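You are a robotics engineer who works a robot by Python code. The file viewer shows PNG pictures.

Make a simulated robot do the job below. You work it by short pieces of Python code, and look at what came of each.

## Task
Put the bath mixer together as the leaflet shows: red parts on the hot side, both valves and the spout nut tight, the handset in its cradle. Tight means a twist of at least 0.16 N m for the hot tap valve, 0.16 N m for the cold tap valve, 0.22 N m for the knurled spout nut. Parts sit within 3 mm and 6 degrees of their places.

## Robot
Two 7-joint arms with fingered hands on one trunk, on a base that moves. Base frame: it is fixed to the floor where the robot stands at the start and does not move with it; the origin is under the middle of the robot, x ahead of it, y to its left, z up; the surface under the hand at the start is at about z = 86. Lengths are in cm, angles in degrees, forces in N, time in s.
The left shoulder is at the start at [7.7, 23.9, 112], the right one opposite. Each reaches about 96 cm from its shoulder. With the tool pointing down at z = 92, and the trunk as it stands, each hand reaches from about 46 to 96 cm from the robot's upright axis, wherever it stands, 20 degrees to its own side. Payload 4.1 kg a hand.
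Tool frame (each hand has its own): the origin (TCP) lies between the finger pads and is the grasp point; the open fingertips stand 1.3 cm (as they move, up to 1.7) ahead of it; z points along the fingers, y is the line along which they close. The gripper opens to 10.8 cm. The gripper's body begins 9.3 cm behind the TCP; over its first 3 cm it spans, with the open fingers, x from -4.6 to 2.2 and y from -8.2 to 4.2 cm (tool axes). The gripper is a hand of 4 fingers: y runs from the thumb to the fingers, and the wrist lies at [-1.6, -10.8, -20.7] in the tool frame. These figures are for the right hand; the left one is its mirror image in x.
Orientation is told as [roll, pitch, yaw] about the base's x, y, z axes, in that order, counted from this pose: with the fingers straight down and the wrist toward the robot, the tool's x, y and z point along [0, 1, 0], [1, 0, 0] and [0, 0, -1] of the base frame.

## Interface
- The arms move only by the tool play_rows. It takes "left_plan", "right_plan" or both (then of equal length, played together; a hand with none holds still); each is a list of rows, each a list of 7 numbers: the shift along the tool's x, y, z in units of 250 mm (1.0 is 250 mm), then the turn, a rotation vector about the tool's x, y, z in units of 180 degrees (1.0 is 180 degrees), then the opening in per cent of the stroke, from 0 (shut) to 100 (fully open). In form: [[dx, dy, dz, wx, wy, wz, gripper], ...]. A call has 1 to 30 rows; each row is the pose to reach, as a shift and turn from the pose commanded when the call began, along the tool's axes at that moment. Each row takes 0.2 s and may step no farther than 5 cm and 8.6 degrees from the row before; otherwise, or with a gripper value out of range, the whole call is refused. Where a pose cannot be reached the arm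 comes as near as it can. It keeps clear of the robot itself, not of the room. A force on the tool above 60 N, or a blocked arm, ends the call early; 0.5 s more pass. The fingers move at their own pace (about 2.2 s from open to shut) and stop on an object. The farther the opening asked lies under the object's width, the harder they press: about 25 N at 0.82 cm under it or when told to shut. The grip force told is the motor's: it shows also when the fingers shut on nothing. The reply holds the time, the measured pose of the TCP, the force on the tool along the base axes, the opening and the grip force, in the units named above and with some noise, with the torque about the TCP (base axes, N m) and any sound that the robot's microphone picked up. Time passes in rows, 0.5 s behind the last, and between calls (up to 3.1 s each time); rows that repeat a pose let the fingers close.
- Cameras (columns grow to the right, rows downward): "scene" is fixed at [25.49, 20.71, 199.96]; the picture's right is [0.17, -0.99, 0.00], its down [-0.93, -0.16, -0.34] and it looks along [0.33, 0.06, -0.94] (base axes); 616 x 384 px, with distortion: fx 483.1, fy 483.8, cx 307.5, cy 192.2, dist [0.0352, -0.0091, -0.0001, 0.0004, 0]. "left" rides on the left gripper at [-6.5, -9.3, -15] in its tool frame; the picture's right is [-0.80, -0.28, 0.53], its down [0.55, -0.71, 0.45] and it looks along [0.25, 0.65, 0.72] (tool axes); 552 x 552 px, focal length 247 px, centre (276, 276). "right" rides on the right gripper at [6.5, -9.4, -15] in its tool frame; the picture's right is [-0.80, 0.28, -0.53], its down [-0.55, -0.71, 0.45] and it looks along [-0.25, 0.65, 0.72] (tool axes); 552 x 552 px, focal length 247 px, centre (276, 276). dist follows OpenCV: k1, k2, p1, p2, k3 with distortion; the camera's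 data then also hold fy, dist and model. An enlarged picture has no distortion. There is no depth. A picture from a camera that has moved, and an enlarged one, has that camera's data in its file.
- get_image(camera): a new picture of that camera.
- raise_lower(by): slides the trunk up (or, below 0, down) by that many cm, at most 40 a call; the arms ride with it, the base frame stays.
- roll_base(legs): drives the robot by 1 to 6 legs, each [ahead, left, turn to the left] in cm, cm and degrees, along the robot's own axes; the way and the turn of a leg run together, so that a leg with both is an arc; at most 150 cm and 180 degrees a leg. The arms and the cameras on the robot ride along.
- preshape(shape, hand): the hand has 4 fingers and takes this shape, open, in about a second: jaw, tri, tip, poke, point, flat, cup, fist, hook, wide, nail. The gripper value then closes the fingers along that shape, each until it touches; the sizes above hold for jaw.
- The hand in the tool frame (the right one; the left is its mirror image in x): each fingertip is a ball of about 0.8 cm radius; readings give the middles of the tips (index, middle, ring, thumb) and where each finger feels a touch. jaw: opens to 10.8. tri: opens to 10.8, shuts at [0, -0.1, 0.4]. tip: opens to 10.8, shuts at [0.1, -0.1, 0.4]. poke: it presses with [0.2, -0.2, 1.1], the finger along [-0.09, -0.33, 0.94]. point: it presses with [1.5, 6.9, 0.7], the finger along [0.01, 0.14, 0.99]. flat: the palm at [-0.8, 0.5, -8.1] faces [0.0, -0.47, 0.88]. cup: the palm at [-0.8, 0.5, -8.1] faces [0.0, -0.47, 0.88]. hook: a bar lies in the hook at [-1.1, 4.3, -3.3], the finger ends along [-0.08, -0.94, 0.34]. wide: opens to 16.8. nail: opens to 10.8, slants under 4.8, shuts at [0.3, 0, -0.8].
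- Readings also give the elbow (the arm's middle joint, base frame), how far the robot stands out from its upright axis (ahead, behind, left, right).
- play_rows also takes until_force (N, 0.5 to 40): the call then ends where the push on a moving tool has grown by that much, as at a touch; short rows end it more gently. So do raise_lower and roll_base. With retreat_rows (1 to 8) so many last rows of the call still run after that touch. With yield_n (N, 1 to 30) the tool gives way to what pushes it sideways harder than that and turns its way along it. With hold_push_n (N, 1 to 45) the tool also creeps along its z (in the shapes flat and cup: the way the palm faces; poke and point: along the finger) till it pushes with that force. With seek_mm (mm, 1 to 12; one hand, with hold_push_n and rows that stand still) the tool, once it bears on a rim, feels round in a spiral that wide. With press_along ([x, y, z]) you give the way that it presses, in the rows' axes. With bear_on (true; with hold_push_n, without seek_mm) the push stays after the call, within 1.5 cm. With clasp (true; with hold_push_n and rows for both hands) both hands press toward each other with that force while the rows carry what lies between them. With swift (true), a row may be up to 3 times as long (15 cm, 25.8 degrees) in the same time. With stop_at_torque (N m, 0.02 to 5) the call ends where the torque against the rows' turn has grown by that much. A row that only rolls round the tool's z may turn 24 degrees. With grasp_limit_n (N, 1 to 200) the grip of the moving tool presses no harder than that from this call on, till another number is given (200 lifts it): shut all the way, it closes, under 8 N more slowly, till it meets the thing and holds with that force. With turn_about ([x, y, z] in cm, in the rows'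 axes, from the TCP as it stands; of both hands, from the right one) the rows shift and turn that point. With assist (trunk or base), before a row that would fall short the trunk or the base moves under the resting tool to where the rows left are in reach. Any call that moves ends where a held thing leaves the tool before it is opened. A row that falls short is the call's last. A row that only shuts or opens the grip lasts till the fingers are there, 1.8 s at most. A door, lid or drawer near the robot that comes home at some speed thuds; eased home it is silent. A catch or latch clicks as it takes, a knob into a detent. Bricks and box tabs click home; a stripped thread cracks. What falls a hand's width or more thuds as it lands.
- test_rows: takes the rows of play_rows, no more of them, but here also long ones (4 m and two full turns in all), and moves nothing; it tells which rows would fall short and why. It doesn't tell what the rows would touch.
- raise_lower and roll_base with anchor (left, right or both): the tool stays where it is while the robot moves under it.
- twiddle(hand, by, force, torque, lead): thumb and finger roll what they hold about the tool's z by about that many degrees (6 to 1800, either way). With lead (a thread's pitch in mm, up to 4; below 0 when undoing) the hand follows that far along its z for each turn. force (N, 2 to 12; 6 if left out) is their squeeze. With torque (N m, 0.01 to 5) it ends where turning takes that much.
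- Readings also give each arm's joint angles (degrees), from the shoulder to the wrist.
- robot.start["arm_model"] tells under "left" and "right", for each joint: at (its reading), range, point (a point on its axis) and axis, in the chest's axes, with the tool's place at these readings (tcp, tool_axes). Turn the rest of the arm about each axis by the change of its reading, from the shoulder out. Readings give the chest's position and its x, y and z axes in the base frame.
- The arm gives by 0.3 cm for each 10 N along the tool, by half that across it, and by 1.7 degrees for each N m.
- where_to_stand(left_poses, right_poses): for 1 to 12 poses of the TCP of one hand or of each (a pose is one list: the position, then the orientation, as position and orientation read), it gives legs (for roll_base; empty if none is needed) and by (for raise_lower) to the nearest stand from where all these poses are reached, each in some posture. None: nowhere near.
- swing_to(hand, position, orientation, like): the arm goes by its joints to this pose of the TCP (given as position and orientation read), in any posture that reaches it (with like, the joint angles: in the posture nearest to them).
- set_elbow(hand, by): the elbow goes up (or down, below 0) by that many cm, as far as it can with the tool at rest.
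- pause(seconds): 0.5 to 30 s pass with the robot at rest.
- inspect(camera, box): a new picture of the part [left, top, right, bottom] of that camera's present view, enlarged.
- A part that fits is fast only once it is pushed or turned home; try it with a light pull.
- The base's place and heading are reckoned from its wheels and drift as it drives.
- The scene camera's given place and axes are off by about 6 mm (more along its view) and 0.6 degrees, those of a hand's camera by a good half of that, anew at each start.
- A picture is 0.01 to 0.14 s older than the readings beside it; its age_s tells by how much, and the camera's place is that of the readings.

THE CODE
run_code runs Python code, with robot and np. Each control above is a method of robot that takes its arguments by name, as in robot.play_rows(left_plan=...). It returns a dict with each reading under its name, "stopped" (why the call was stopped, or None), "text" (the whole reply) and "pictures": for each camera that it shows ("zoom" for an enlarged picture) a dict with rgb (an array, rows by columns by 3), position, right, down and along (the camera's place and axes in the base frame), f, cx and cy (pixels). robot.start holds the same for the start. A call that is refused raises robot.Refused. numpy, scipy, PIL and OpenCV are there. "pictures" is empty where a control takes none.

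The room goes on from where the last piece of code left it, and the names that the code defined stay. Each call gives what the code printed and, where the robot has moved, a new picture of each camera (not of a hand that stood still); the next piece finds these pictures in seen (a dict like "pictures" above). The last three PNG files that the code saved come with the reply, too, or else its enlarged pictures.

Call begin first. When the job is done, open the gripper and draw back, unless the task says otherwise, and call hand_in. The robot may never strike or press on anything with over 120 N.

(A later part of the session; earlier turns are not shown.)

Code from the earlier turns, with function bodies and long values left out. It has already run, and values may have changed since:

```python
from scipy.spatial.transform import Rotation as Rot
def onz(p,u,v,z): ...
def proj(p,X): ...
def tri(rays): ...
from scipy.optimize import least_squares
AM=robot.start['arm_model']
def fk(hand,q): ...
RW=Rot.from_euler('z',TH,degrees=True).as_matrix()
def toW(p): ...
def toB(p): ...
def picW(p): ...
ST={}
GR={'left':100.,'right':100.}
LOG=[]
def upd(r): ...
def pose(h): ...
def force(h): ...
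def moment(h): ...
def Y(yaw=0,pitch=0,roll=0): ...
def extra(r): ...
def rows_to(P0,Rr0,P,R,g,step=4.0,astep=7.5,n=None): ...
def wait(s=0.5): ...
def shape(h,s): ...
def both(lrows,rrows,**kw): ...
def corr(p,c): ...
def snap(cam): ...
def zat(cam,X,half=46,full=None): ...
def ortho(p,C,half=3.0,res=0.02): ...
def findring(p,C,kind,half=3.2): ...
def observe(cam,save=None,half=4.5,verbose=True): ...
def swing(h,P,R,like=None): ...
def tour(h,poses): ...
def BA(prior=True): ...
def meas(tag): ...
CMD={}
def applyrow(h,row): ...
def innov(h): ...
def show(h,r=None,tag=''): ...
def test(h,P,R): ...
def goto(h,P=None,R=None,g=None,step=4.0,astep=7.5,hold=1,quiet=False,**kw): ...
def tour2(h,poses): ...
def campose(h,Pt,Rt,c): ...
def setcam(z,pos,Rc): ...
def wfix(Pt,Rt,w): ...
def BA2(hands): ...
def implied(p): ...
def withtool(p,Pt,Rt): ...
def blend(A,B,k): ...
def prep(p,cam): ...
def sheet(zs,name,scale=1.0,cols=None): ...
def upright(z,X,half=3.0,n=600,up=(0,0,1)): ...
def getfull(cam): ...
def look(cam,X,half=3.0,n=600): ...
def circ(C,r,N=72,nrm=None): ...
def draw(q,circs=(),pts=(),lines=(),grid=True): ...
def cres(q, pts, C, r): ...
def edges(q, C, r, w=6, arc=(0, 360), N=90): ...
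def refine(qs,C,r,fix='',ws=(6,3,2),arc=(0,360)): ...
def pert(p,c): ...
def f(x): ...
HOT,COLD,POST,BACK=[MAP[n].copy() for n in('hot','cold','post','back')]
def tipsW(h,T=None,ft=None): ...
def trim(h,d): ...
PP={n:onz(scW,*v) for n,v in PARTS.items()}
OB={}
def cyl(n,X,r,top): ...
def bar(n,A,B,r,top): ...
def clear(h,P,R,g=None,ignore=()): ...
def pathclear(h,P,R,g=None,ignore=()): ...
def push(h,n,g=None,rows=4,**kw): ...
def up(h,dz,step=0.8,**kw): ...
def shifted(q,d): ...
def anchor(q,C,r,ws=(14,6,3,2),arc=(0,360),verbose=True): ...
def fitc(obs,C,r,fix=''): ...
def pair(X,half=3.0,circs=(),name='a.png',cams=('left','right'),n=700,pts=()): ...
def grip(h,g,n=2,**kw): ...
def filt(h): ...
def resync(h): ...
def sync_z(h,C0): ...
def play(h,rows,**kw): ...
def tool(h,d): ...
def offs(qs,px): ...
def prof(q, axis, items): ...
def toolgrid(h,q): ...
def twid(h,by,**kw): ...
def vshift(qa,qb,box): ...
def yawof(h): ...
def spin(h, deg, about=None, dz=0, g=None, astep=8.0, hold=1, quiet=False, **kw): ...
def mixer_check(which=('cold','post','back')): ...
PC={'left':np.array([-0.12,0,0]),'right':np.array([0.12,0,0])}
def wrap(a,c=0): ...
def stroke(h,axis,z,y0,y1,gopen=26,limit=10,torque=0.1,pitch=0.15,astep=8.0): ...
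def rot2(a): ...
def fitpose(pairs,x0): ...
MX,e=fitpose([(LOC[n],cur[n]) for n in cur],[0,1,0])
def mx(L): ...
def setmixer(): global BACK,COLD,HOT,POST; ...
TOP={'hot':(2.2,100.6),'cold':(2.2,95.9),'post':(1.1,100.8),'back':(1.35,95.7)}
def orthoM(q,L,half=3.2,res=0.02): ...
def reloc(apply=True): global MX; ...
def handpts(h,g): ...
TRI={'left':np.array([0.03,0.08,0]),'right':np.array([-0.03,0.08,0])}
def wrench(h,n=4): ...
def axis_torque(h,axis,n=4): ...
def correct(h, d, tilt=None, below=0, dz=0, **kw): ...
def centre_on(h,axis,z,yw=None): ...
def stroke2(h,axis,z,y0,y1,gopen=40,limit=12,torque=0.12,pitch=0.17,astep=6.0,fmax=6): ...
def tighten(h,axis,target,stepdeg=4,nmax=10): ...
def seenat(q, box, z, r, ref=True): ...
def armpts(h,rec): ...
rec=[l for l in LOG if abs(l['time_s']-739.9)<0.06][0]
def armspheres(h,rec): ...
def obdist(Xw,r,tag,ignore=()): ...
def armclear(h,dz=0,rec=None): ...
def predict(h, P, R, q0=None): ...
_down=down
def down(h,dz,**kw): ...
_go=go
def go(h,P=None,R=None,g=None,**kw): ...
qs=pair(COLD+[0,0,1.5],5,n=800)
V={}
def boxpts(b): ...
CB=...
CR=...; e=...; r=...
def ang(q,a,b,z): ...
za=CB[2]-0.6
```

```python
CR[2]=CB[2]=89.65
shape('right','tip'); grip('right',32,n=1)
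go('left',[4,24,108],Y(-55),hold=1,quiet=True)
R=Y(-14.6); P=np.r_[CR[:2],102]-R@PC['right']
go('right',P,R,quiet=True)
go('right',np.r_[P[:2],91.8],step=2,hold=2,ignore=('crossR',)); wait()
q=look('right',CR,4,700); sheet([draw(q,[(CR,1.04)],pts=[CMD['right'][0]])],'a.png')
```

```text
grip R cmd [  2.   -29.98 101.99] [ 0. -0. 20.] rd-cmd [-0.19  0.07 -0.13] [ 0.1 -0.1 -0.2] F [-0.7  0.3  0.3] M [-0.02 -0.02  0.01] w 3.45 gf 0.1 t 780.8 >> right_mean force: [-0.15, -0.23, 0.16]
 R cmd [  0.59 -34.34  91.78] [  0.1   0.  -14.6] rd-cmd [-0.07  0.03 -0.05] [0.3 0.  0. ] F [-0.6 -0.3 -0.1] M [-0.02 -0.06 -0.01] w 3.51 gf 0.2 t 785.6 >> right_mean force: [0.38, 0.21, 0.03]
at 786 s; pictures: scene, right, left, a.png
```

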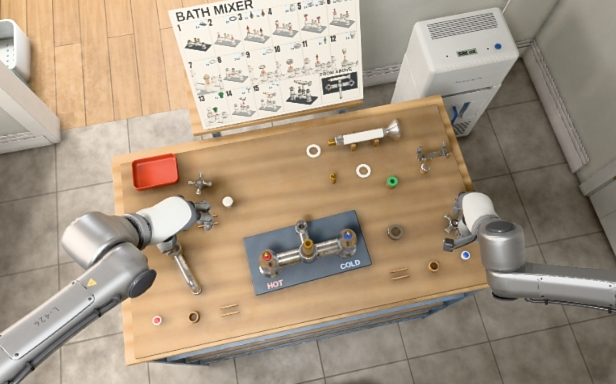

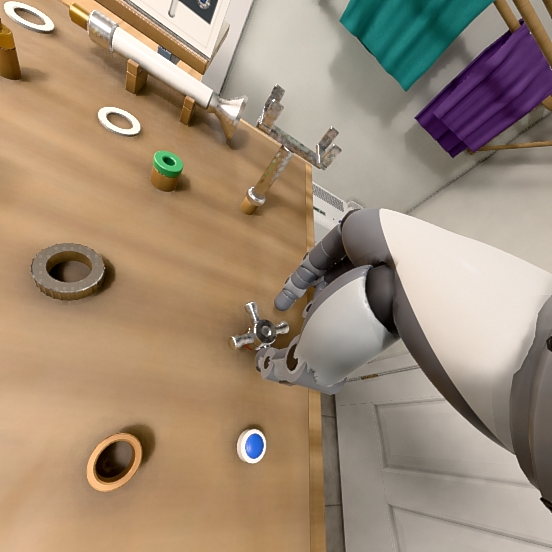

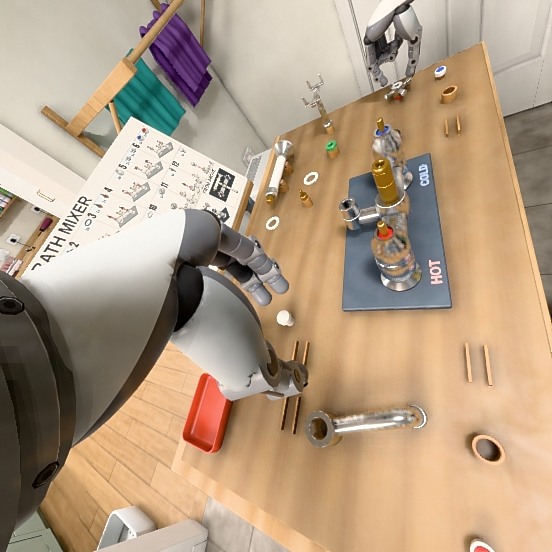

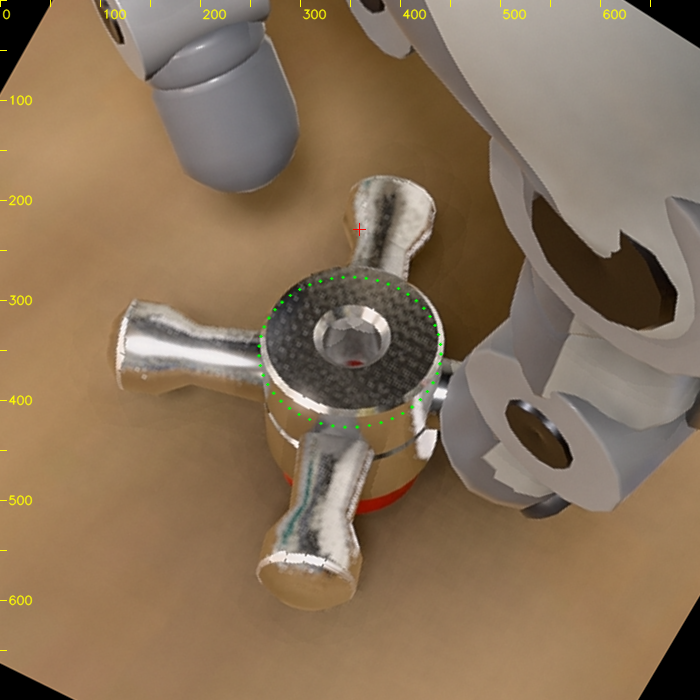

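```python
def standing(q,foot_v,foot_r,zfoot,topbox,r_top):
    # an upright round part: near edge of its foot and the box of its top circle -> axis and top height
    l,r,t,b=topbox
    def f(x):
        E=proj(q,circ([x[0],x[1],zfoot],foot_r,180)); T=proj(q,circ(x[:3],r_top,180))
        return [E[:,1].max()-foot_v,(T[:,0].max()+T[:,0].min()-l-r)/2,(T[:,1].max()+T[:,1].min()-t-b)/2]
    x0=q['X'].copy(); return x0+least_squares(lambda y:f(x0+y),np.zeros(3),method='lm').x
print(standing(q,513,0.89,87.1,(260,444,267,418),1.04))
CR=seenat(q,(260,444,267,418),89.75,1.04,ref=False)
centre_on('right',CR,91.3)
down('right',1.65,step=0.25)
grip('right',0,n=3,grasp_limit_n=14)
qa=look('right',CMD['right'][0],4,700)
up('right',3,step=0.6,hold=2,until_force=8)
qb=look('right',CMD['right'][0],4,700); qc=look('left',CMD['right'][0],4,700)
sheet([draw(qa),draw(qb),draw(qc)],'a.png',0.85)
```

```text
[  0.73 -34.39  89.56]
  seen [  0.67 -34.33  89.81] r 1.048 res 0.0006
down R cmd [  0.63 -34.46  89.63] [  0.    0.  -14.6] rd-cmd [-0.05 -0.06 -0.11] [0.3 0.  0. ] F [-0.4  0.1  0.3] M [-0.03  0.01  0.02] w 3.51 gf 0.1 t 788.8 >> right_mean force: [-0.29, 0.0, 0.06]
grip R cmd [  0.63 -34.46  89.63] [  0.    0.  -14.6] rd-cmd [-0.05 -0.07 -0.12] [0.3 0.  0. ] F [ 0.6  0.5 -0.9] M [-0.02  0.02  0.01] w 1.66 gf 5.6 t 790.7 >> right_mean force: [-0.13, 0.02, 0.32] | right_touch: [[-0.12, 0.93, 0.41], -, -, [0.0, -1.11, 0.32]]
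 R cmd [  0.62 -34.46  92.63] [  0.    0.  -14.6] rd-cmd [-0.12 -0.04 -0.01] [0.3 0.  0. ] F [ 0.3  0.7 -0.4] M [0.02 0.   0.03] w 1.49 gf 14.3 t 792.8 >> right_mean force: [-0.03, -0.08, -0.44] | right_touch: [[-0.01, 1.04, 0.41], -, -, [0.05, -1.1, 0.32]]
at 793 s; pictures: scene, right, a.png
```

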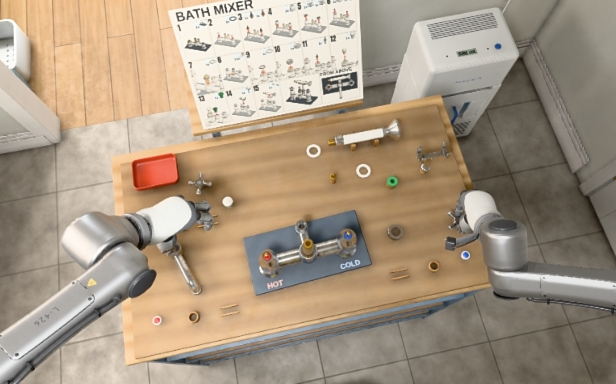

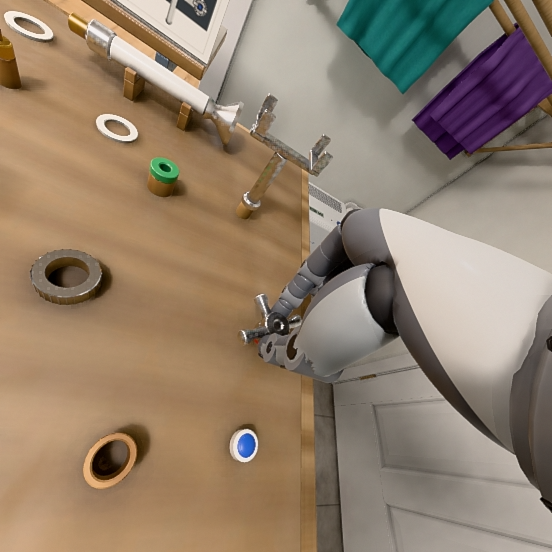

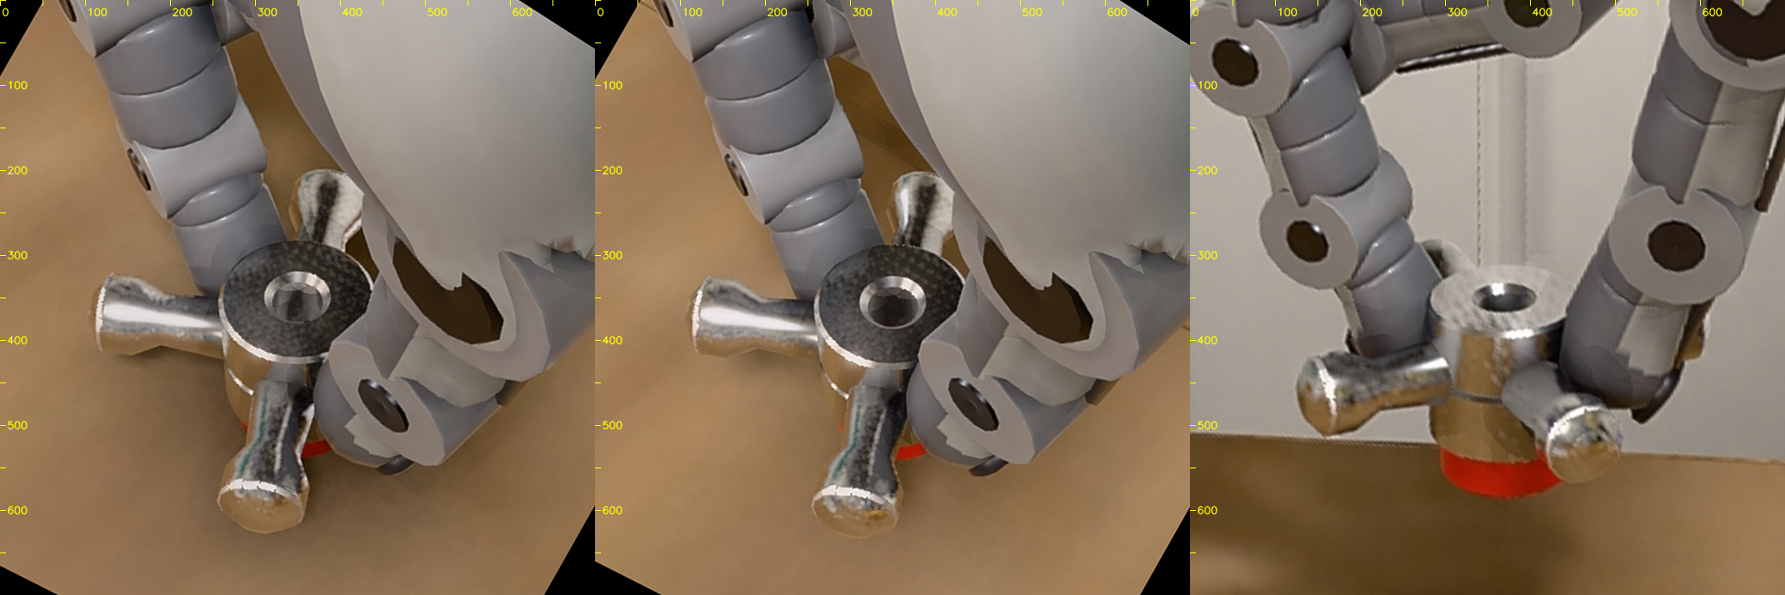

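```python
del OB['crossR']
go('left',[5,33,102],Y(-55),hold=1,quiet=True)
up('right',109-CMD['right'][0][2],step=2,quiet=True)
R=Y(MX[2]+45)
go('right',np.r_[HOT[:2],109]-R@np.array([0.03,0,0]),R,step=2.5,astep=4)
goto('right',CMD['right'][0]-[0,0,4.9],step=0.8,hold=2); wait()
print(armclear('right',-3))
qs=pair(HOT+[0,0,6.0],4,n=800)
```

```text
R cmd [ -0.83  10.29 108.99] [ 0.  -0.  48.7] rd-cmd [ 0.04 -0.03 -0.09] [0.1 0.  0.1] F [ 0.1 -0.5 -1.2] M [-0.01  0.    0.01] w 1.41 gf 13.8 t 801.7 >> right_touch: [[0.0, 1.03, 0.43], -, -, [-0.05, -1.2, 0.28]]
 R cmd [ -0.83  10.29 104.09] [ 0.  -0.  48.7] rd-cmd [-0.02 -0.04  0.  ] [0.1 0.  0.1] F [ 0.1 -0.4 -1. ] M [-0.02  0.02 -0.01] w 1.4 gf 13.3 t 804.0 >> right_mean force: [0.17, 0.16, -0.71] | right_touch: [[-0.01, 0.92, 0.37], -, -, [0.05, -1.12, 0.26]]
[(16.85, 'post', 'forearm'), (17.31, 'cold', 'forearm')]
at 804 s; pictures: scene, right, left, a.png
```

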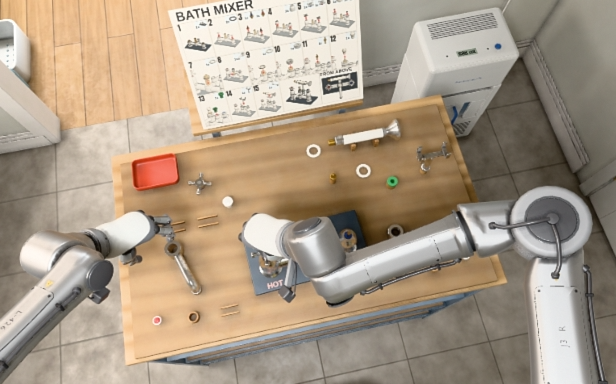

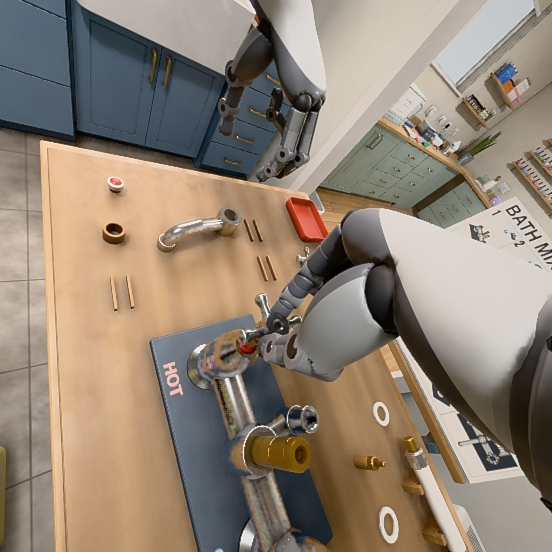

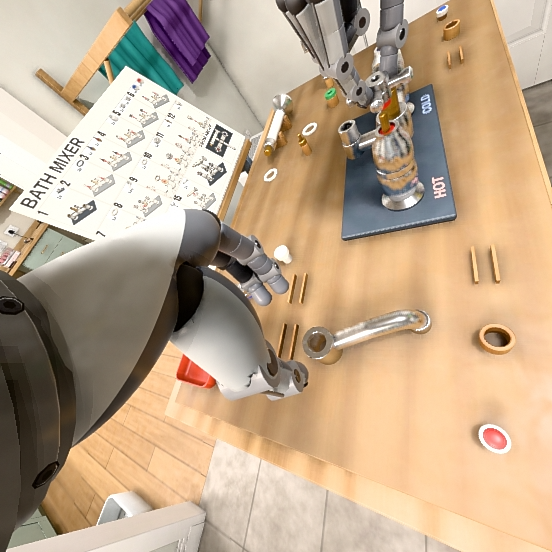

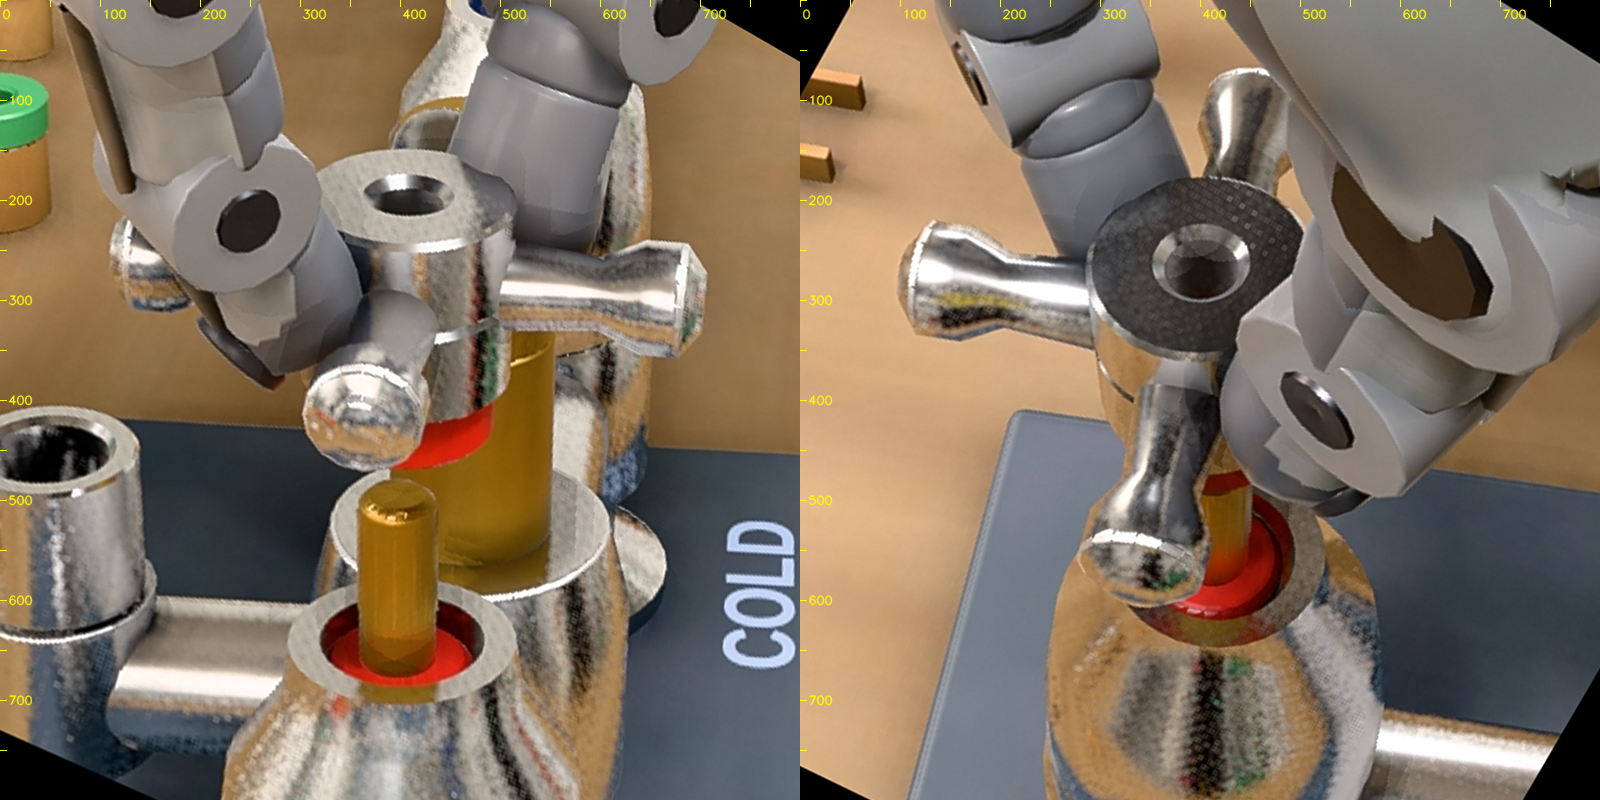

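```python
d=offs(qs,[5.5,-3]); t=offs(qs,[5.5,-9])/2.5; print(d,np.degrees(t))
correct('right',d,t*0.7,below=2.55,dz=-0.5); wait()
qs=pair(HOT+[0,0,5.8],3.4,n=800,name='b.png')
down('right',2.3,step=0.1,until=3)
qs=pair(HOT+[0,0,5.0],3.4,n=800)
```

```text
[-0.06  0.02  0.  ] [-1.58  1.74  0.  ]
 R cmd [ -0.72  10.21 103.59] [ 1.6 -0.2 48.7] rd-cmd [0.19 0.14 0.07] [-0.2 -0.1  0. ] F [ 0.  -0.4 -0.9] M [-0.01 -0.05  0.01] w 1.43 gf 14.2 t 806.0 >> right_mean force: [-0.24, 0.0, -0.56] | right_touch: [[-0.08, 1.05, 0.38], -, -, [0.0, -1.1, 0.39]]
down R cmd [ -0.72  10.21 101.55] [ 1.6 -0.2 48.7] rd-cmd [0.08 0.07 0.  ] [-0.2 -0.1  0. ] F [-0.2 -0.8  0.7] M [-0.02 -0.02 -0.03] w 1.51 gf 13.6 t 811.7 >> right_touch: [[-0.06, 0.87, 0.41], -, -, [-0.08, -1.06, 0.37]] | stopped in row 23 (right hand): the force on the tool changed by as much as was asked; the commanded pose now lies on the row's line, as far along as the tool got
at 812 s; pictures: scene, right, b.png, a.png
```

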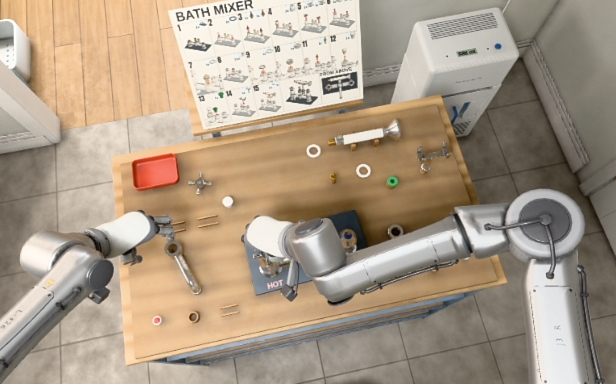

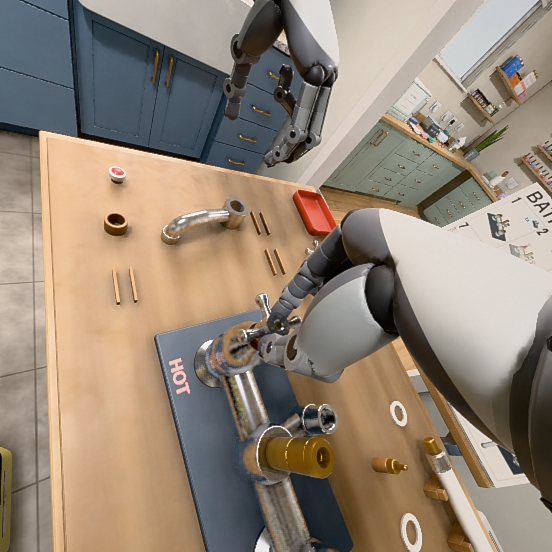

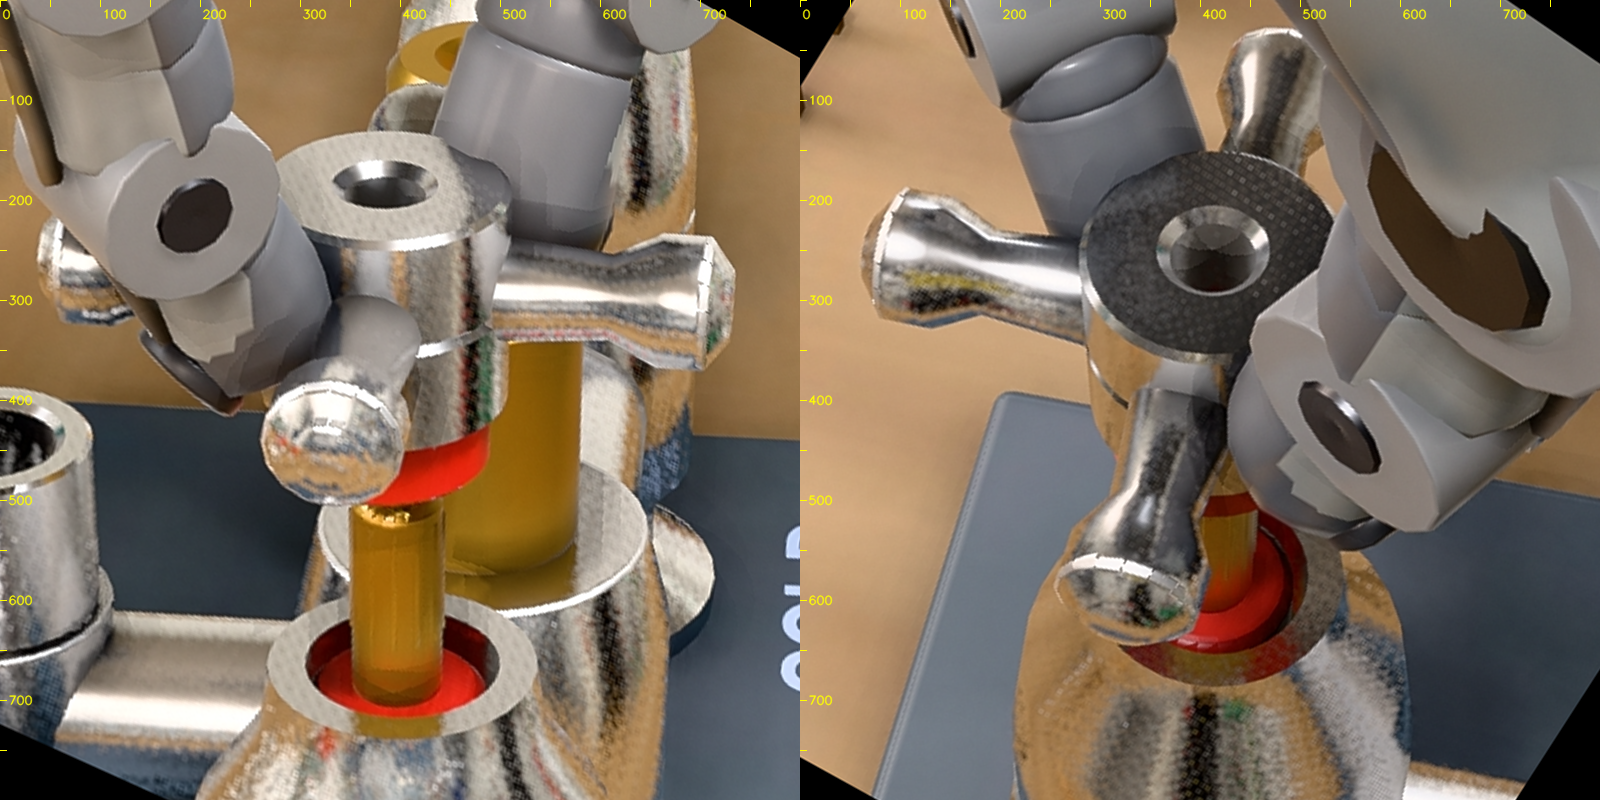

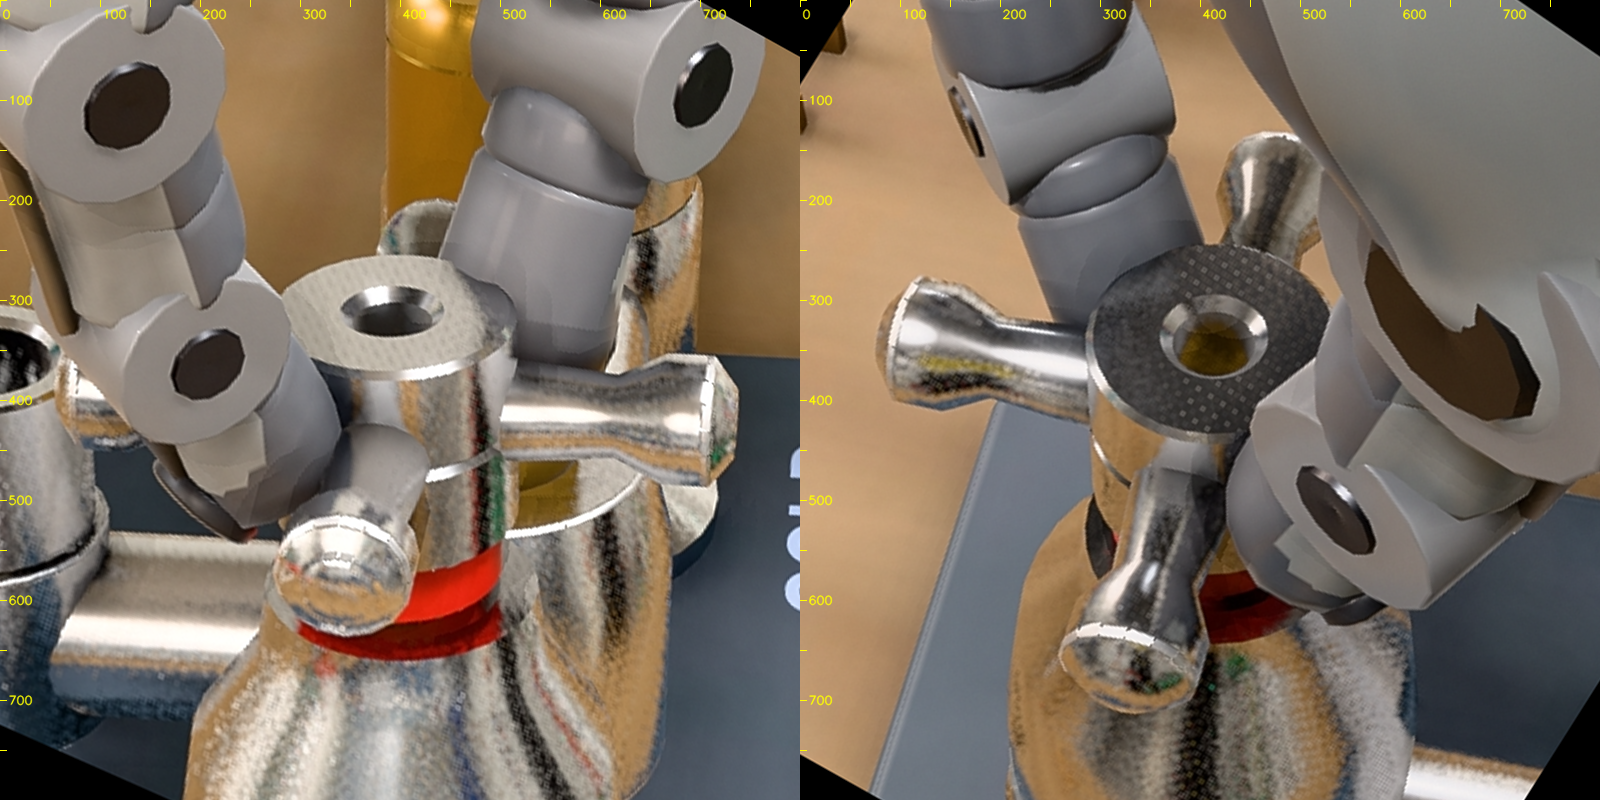

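```python
q0=look('left',HOT+[0,0,4.0],2.5,700)
push('right',8,rows=8)
q1=look('left',HOT+[0,0,4.0],2.5,700)
print(vshift(q0,q1,(560,230,690,380)),vshift(q0,q1,(200,600,480,690)))
sheet([draw(q0),draw(q1)],'a.png')
```

```text
push R cmd [ -0.72  10.21 101.45] [ 1.6 -0.2 48.7] rd-cmd [-0.11  0.17  0.  ] [-0.2 -0.3  0. ] F [-0.4  0.4  8.4] M [-0.01  0.04 -0.01] w 1.61 gf 13.9 t 813.8 >> right_mean force: [0.13, -0.78, 6.35] | right_touch: [[-0.01, 0.88, 0.41], -, -, [-0.04, -1.1, 0.29]] | heard: snap
(-0.007, np.float64(-0.008), 0.94) (-0.007, np.float64(-0.008), 0.95)
at 814 s; pictures: scene, a.png
```

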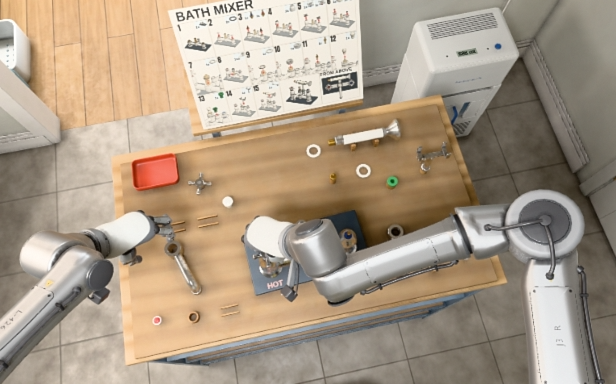

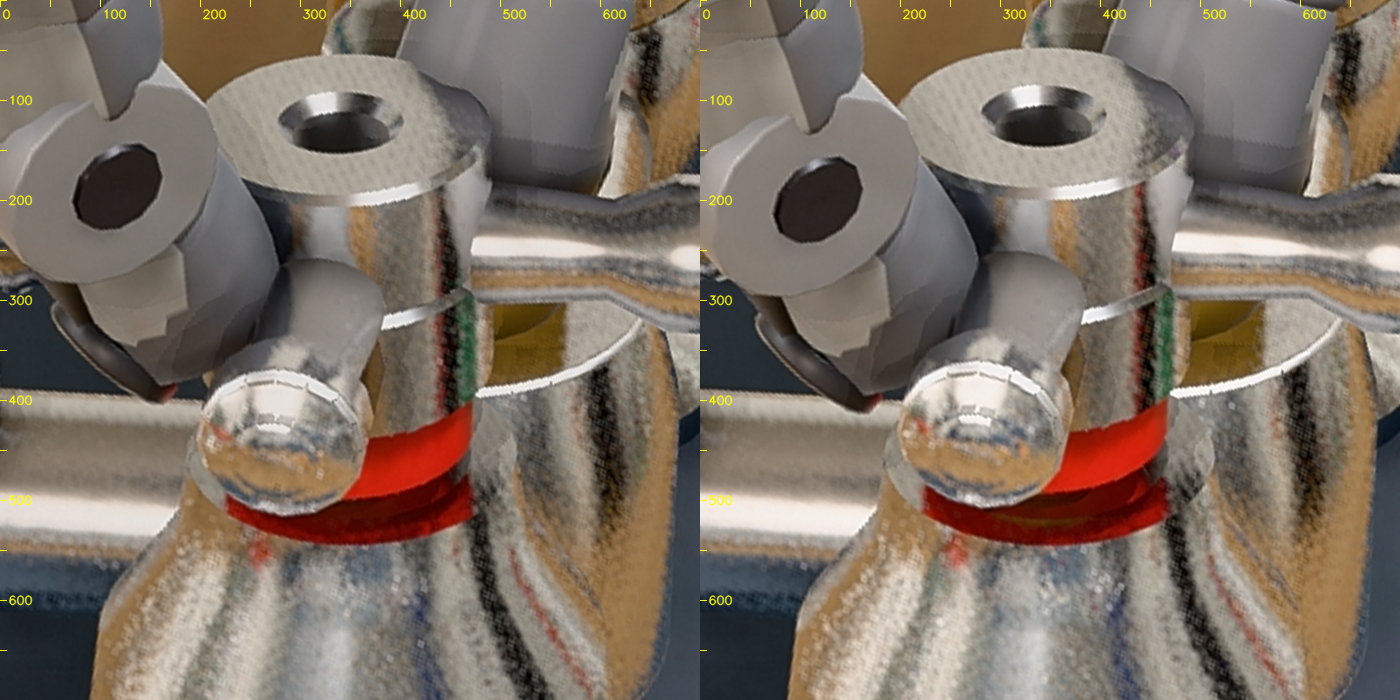

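```python
for l in LOG:
    hs=[s for s in l['text'].split('\n') if s.startswith('heard')]
    if hs: print(l['time_s'],hs)
_upd=upd
def upd(r):
    hs=[s for s in r['text'].split('\n') if s.startswith('heard')]
    if hs: print('   ***',r['time_s'],hs)
    for h in('left','right'): ST.pop(h+'_touch',None)
    return _upd(r)
def pull(h,dz=0.6,f=3):
    C0=[a.copy() for a in CMD[h]]
    rows=rows_to(*CMD[h],CMD[h][0]+[0,0,dz],CMD[h][1],GR[h],n=8)
    r=play(h,rows+[rows[-1]]*2,until_force=f)
    if r['stopped']: sync_z(h,C0)
    show(h,r,'pull'); return r
push('right',1,rows=4)
pull('right',0.5,4)
print(wrench('right',2))
grip('right',34,n=2)
up('right',7,step=1.0,until_force=5,quiet=True)
TOP['hot']=(2.9,101.7); setmixer()
go('right',[3,-18,108],Y(45),hold=2); wait()
qs=pair(HOT+[0,0,4.0],4,n=600,cams=('left','right','scene'))
```

```text
813.8 ['heard: snap']
push R cmd [ -0.72  10.21 101.62] [ 1.6 -0.2 48.7] rd-cmd [-0.03  0.16  0.  ] [-0.2 -0.2  0. ] F [0.7 1.1 2.5] M [ 0.04 -0.03 -0.02] w 1.6 gf 14.3 t 815.1 >> right_mean force: [-0.04, 0.18, 2.59] | right_touch: [[0.03, 0.86, 0.36], -, -, [0.09, -1.06, 0.23]]
pull R cmd [ -0.72  10.21 101.71] [ 1.6 -0.2 48.7] rd-cmd [-0.05  0.    0.  ] [-0.2 -0.2  0. ] F [-0.  -0.9 -1.6] M [-0.01  0.01  0.02] w 1.59 gf 13.8 t 816.9 >> right_touch: [[-0.05, 0.93, 0.32], -, -, [0.04, -1.12, 0.21]] | stopped in row 7 (right hand): the force on the tool changed by as much as was asked; the commanded pose now lies on the row's line, as far along as the tool got
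(array([ 0.32, -0.65, -1.81]), array([ 0.02, -0.01,  0.02]))
grip R cmd [ -0.72  10.21 101.71] [ 1.6 -0.2 48.7] rd-cmd [ 0.01  0.23 -0.04] [-0.2 -0.2  0. ] F [0.4 1.  0.4] M [-0.02  0.04 -0.03] w 3.83 gf 0.1 t 819.8 >> right_mean force: [0.01, -0.08, -0.29]
 R cmd [  2.99 -17.99 108.  ] [ 0.  0. 45.] rd-cmd [-0.06  0.08 -0.01] [0.1 0.3 0.1] F [ 0.2  0.6 -0.3] M [0.   0.   0.02] w 3.83 gf 0.1 t 825.2 >> right_mean force: [-0.22, -0.43, -0.11]
at 826 s; pictures: scene, right, a.png
```

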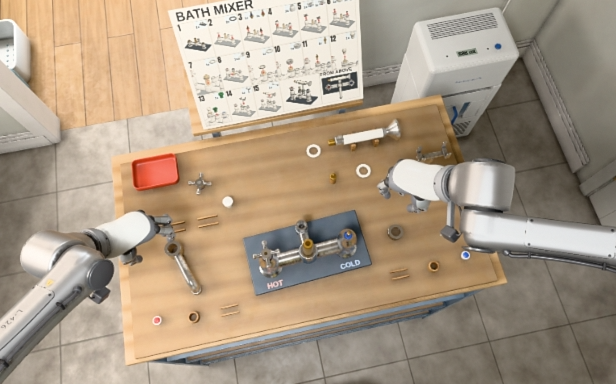

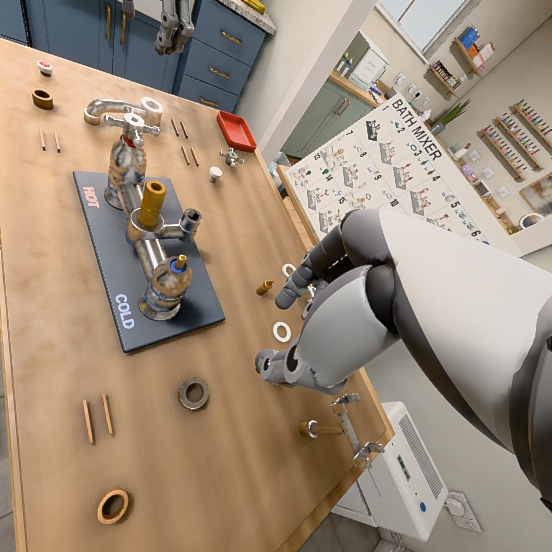

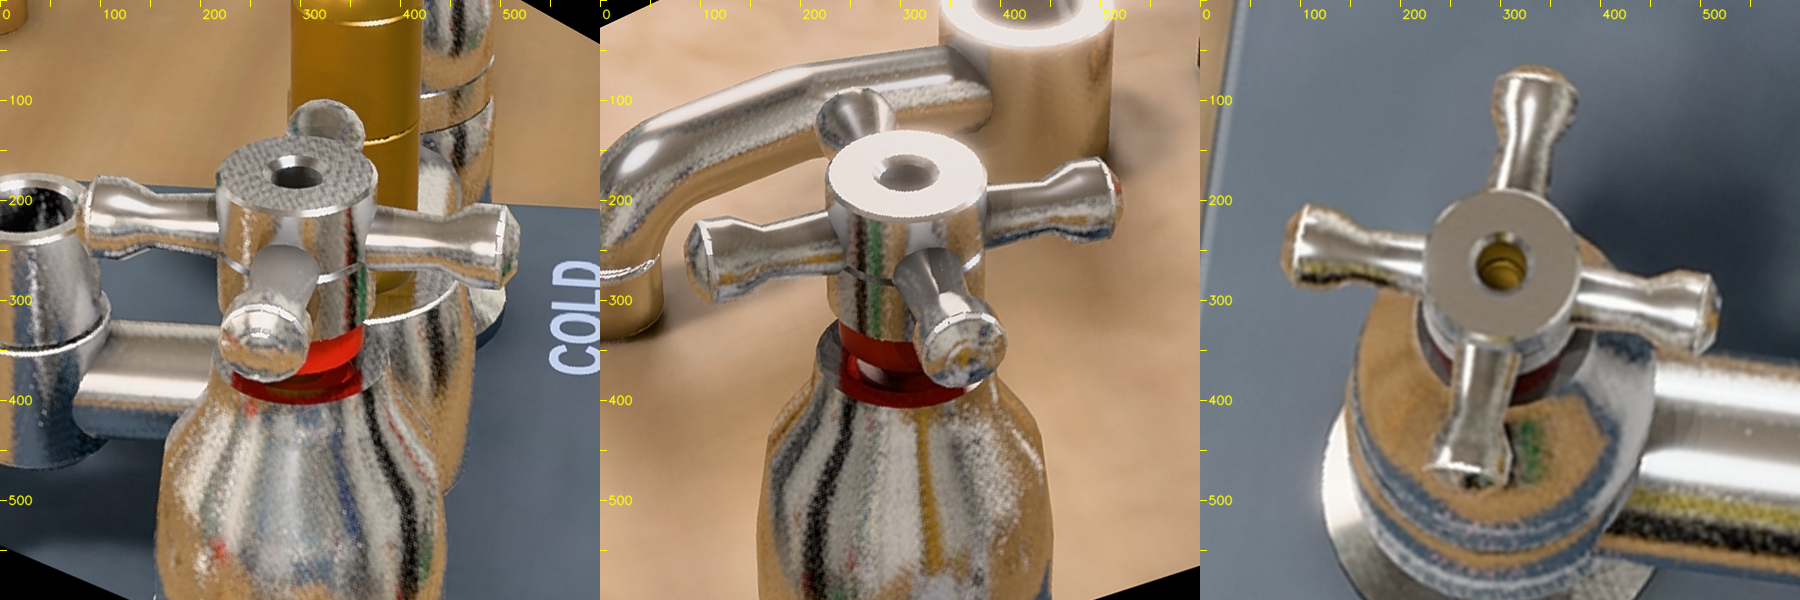

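```python
qsc=qs[2]
print('hot handle arms',ang(qsc,(88,240),(515,315),101.0),ang(qsc,(335,75),(265,470),101.0),'mixer',MX[2])
shape('right','tri'); grip('right',53,n=1)
R=Y(25); P=np.r_[COLD[:2],107]-R@TRI['right']+[0.1,0,0]
go('right',P,R,quiet=True)
go('right',np.r_[P[:2],100],step=1.5,ignore=('cold','body'),quiet=True)
down('right',3.65,step=0.4)
grip('right',0,n=3,grasp_limit_n=20)
push('right',13,rows=10)
push('right',1,rows=6)
pull('right',0.45,4)
print(wrench('right',2))
qs=pair(COLD+[0,0,1.0],4)
```

```text
hot handle arms (np.float64(1.2), np.float64(5.72)) (np.float64(1.8), np.float64(5.46)) mixer 3.665512599562985
grip R cmd [  2.99 -17.99 108.  ] [ 0.  0. 45.] rd-cmd [-0.14  0.08 -0.02] [0.1 0.2 0.1] F [ 0.5 -0.6 -0.7] M [-0.01 -0.02 -0.01] w 5.73 gf 0.1 t 829.1 >> right_mean force: [-0.01, -0.07, 0.16]
down R cmd [ 0.29 -7.67 96.34] [ 0.  -0.1 25. ] rd-cmd [-0.07  0.09  0.03] [ 0.2 -0.2 -0.2] F [0.8 0.4 0.1] M [ 0.02 -0.01  0.03] w 5.75 gf 0.0 t 834.5 >> right_mean force: [-0.12, -0.41, 0.04]
grip R cmd [ 0.29 -7.67 96.34] [ 0.  -0.1 25. ] rd-cmd [-0.02 -0.   -0.02] [ 0.2 -0.2 -0.2] F [ 0.4  0.3 -0.3] M [-0.   -0.01  0.02] w 3.41 gf 13.9 t 836.4 >> right_mean force: [0.13, -0.03, -0.11] | right_touch: [[0.89, 1.88, 0.42], [-0.82, 1.8, 0.43], -, [-0.04, -1.94, 0.26]]
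push R cmd [ 0.29 -7.67 96.11] [ 0.  -0.1 25. ] rd-cmd [0.01 0.22 0.  ] [ 0.1 -0.3 -0.1] F [-1.4 -2.5 12.2] M [-0.01  0.06  0.07] w 3.26 gf 20.3 t 838.9 >> right_mean force: [-0.61, -2.33, 11.63] | right_touch: [[0.75, 1.7, 0.39], [-0.81, 1.75, 0.26], -, [-0.09, -2.17, 0.25]]
push R cmd [ 0.29 -7.67 96.28] [ 0.  -0.1 25. ] rd-cmd [-0.04  0.17  0.  ] [ 0.  -0.  -0.2] F [ 0.6 -1.   2.5] M [0.02 0.02 0.01] w 3.13 gf 20.1 t 840.6 >> right_mean force: [-0.34, -0.89, 3.25] | right_touch: [[0.83, 1.74, 0.45], [-0.85, 1.74, 0.38], -, [-0.08, -2.0, 0.26]]
pull R cmd [ 0.29 -7.67 96.73] [ 0.  -0.1 25. ] rd-cmd [-0.   -0.04 -0.11] [ 0.  -0.  -0.2] F [ 0.2 -0.5  0.6] M [ 0.02  0.   -0.05] w 3.14 gf 20.3 t 843.1 >> right_mean force: [-0.22, 0.3, -0.49] | right_touch: [[0.8, 1.76, 0.37], [-0.82, 1.76, 0.34], -, [-0.07, -2.0, 0.27]]
(array([-0.15, -0.03, -0.66]), array([0.01, 0.  , 0.01]))
at 844 s; pictures: scene, right, a.png
```

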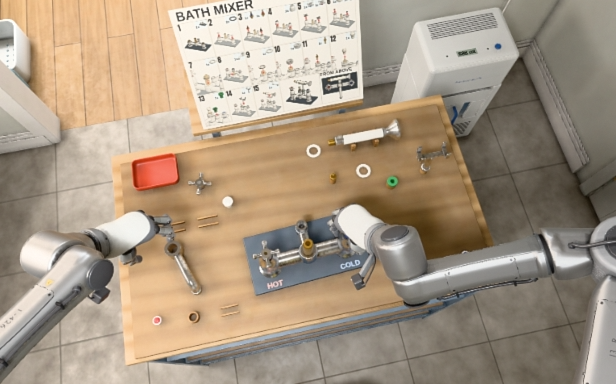

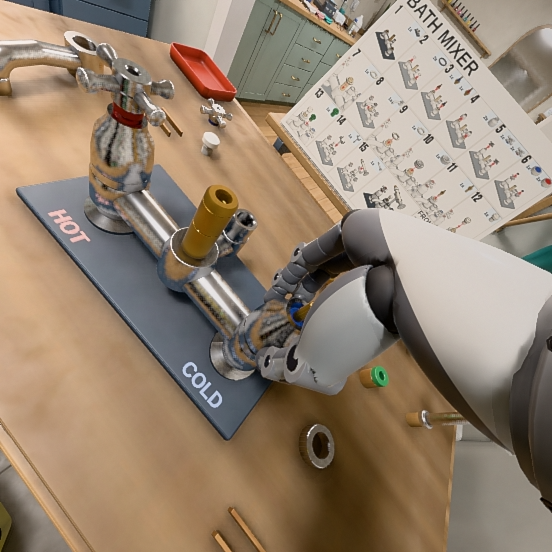

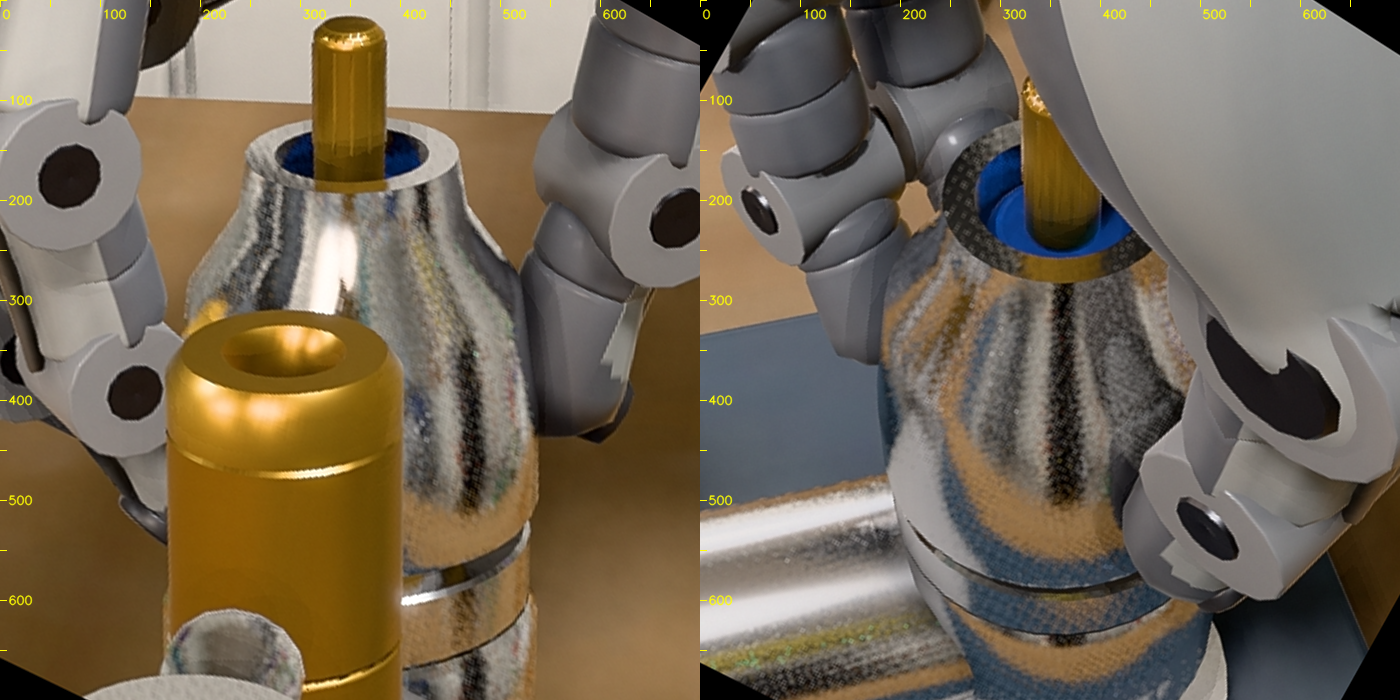

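```python
down('right',0.6,step=0.08,until=3)
grip('right',53,n=2)
up('right',10,step=1.5,until_force=5,quiet=True)
go('right',[5,-30,102],Y(55),hold=1,quiet=True)
go('left',[14,28,104],Y(-58.6),quiet=True)
shape('left','tip'); grip('left',32,n=1)
R=Y(-58.6); P=np.r_[CB[:2],100]
print(clear('left',np.r_[CB[:2],89.6],R,32,ignore=('crossB',)))
go('left',P,R,quiet=True)
go('left',np.r_[P[:2],91.8],step=2,hold=2,ignore=('crossB',)); wait()
q=look('left',CB,4,700); sheet([draw(q,[(CB,1.04)],pts=[CMD['left'][0]])],'a.png')
```

```text
down R cmd [ 0.29 -7.67 96.33] [ 0.  -0.1 25. ] rd-cmd [0.04 0.05 0.  ] [ 0.  -0.  -0.2] F [0.2 0.5 0.5] M [ 0.02 -0.01 -0.02] w 3.08 gf 19.9 t 846.3 >> right_touch: [[0.79, 1.74, 0.54], [-0.69, 1.73, 0.39], -, [-0.08, -1.95, 0.37]] | stopped in row 8 (right hand): the force on the tool changed by as much as was asked; the commanded pose now lies on the row's line, as far along as the tool got
grip R cmd [ 0.29 -7.67 96.33] [ 0.  -0.1 25. ] rd-cmd [ 0.03  0.05 -0.02] [ 0.  -0.  -0.2] F [ 0.2  1.  -0.4] M [ 0.02  0.02 -0.03] w 5.69 gf 0.0 t 847.8 >> right_mean force: [0.2, -0.04, 0.17]
grip L cmd [ 14.    27.99 104.02] [  0.    0.  -58.6] rd-cmd [ 0.   -0.14  0.05] [ 0.1 -0.2  0.1] F [ 0.3  0.2 -0.4] M [0.01 0.03 0.03] w 3.25 gf 0.1 t 858.3 >> left_mean force: [0.08, -0.04, -0.03]
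[(3.14, 'tray1', 'thumb'), (3.14, 'tray2', 'thumb'), (6.13, 'knob', 'index1')]
 L cmd [22.81 24.07 91.81] [  0.    0.  -58.6] rd-cmd [-0.08 -0.1   0.05] [ 0.1  0.1 -0.1] F [-1.3 -1.1 -1. ] M [0.   0.01 0.02] w 3.37 gf 0.0 t 862.0 >> left_mean force: [0.26, -0.06, -0.21]
at 863 s; pictures: scene, right, left, a.png
```

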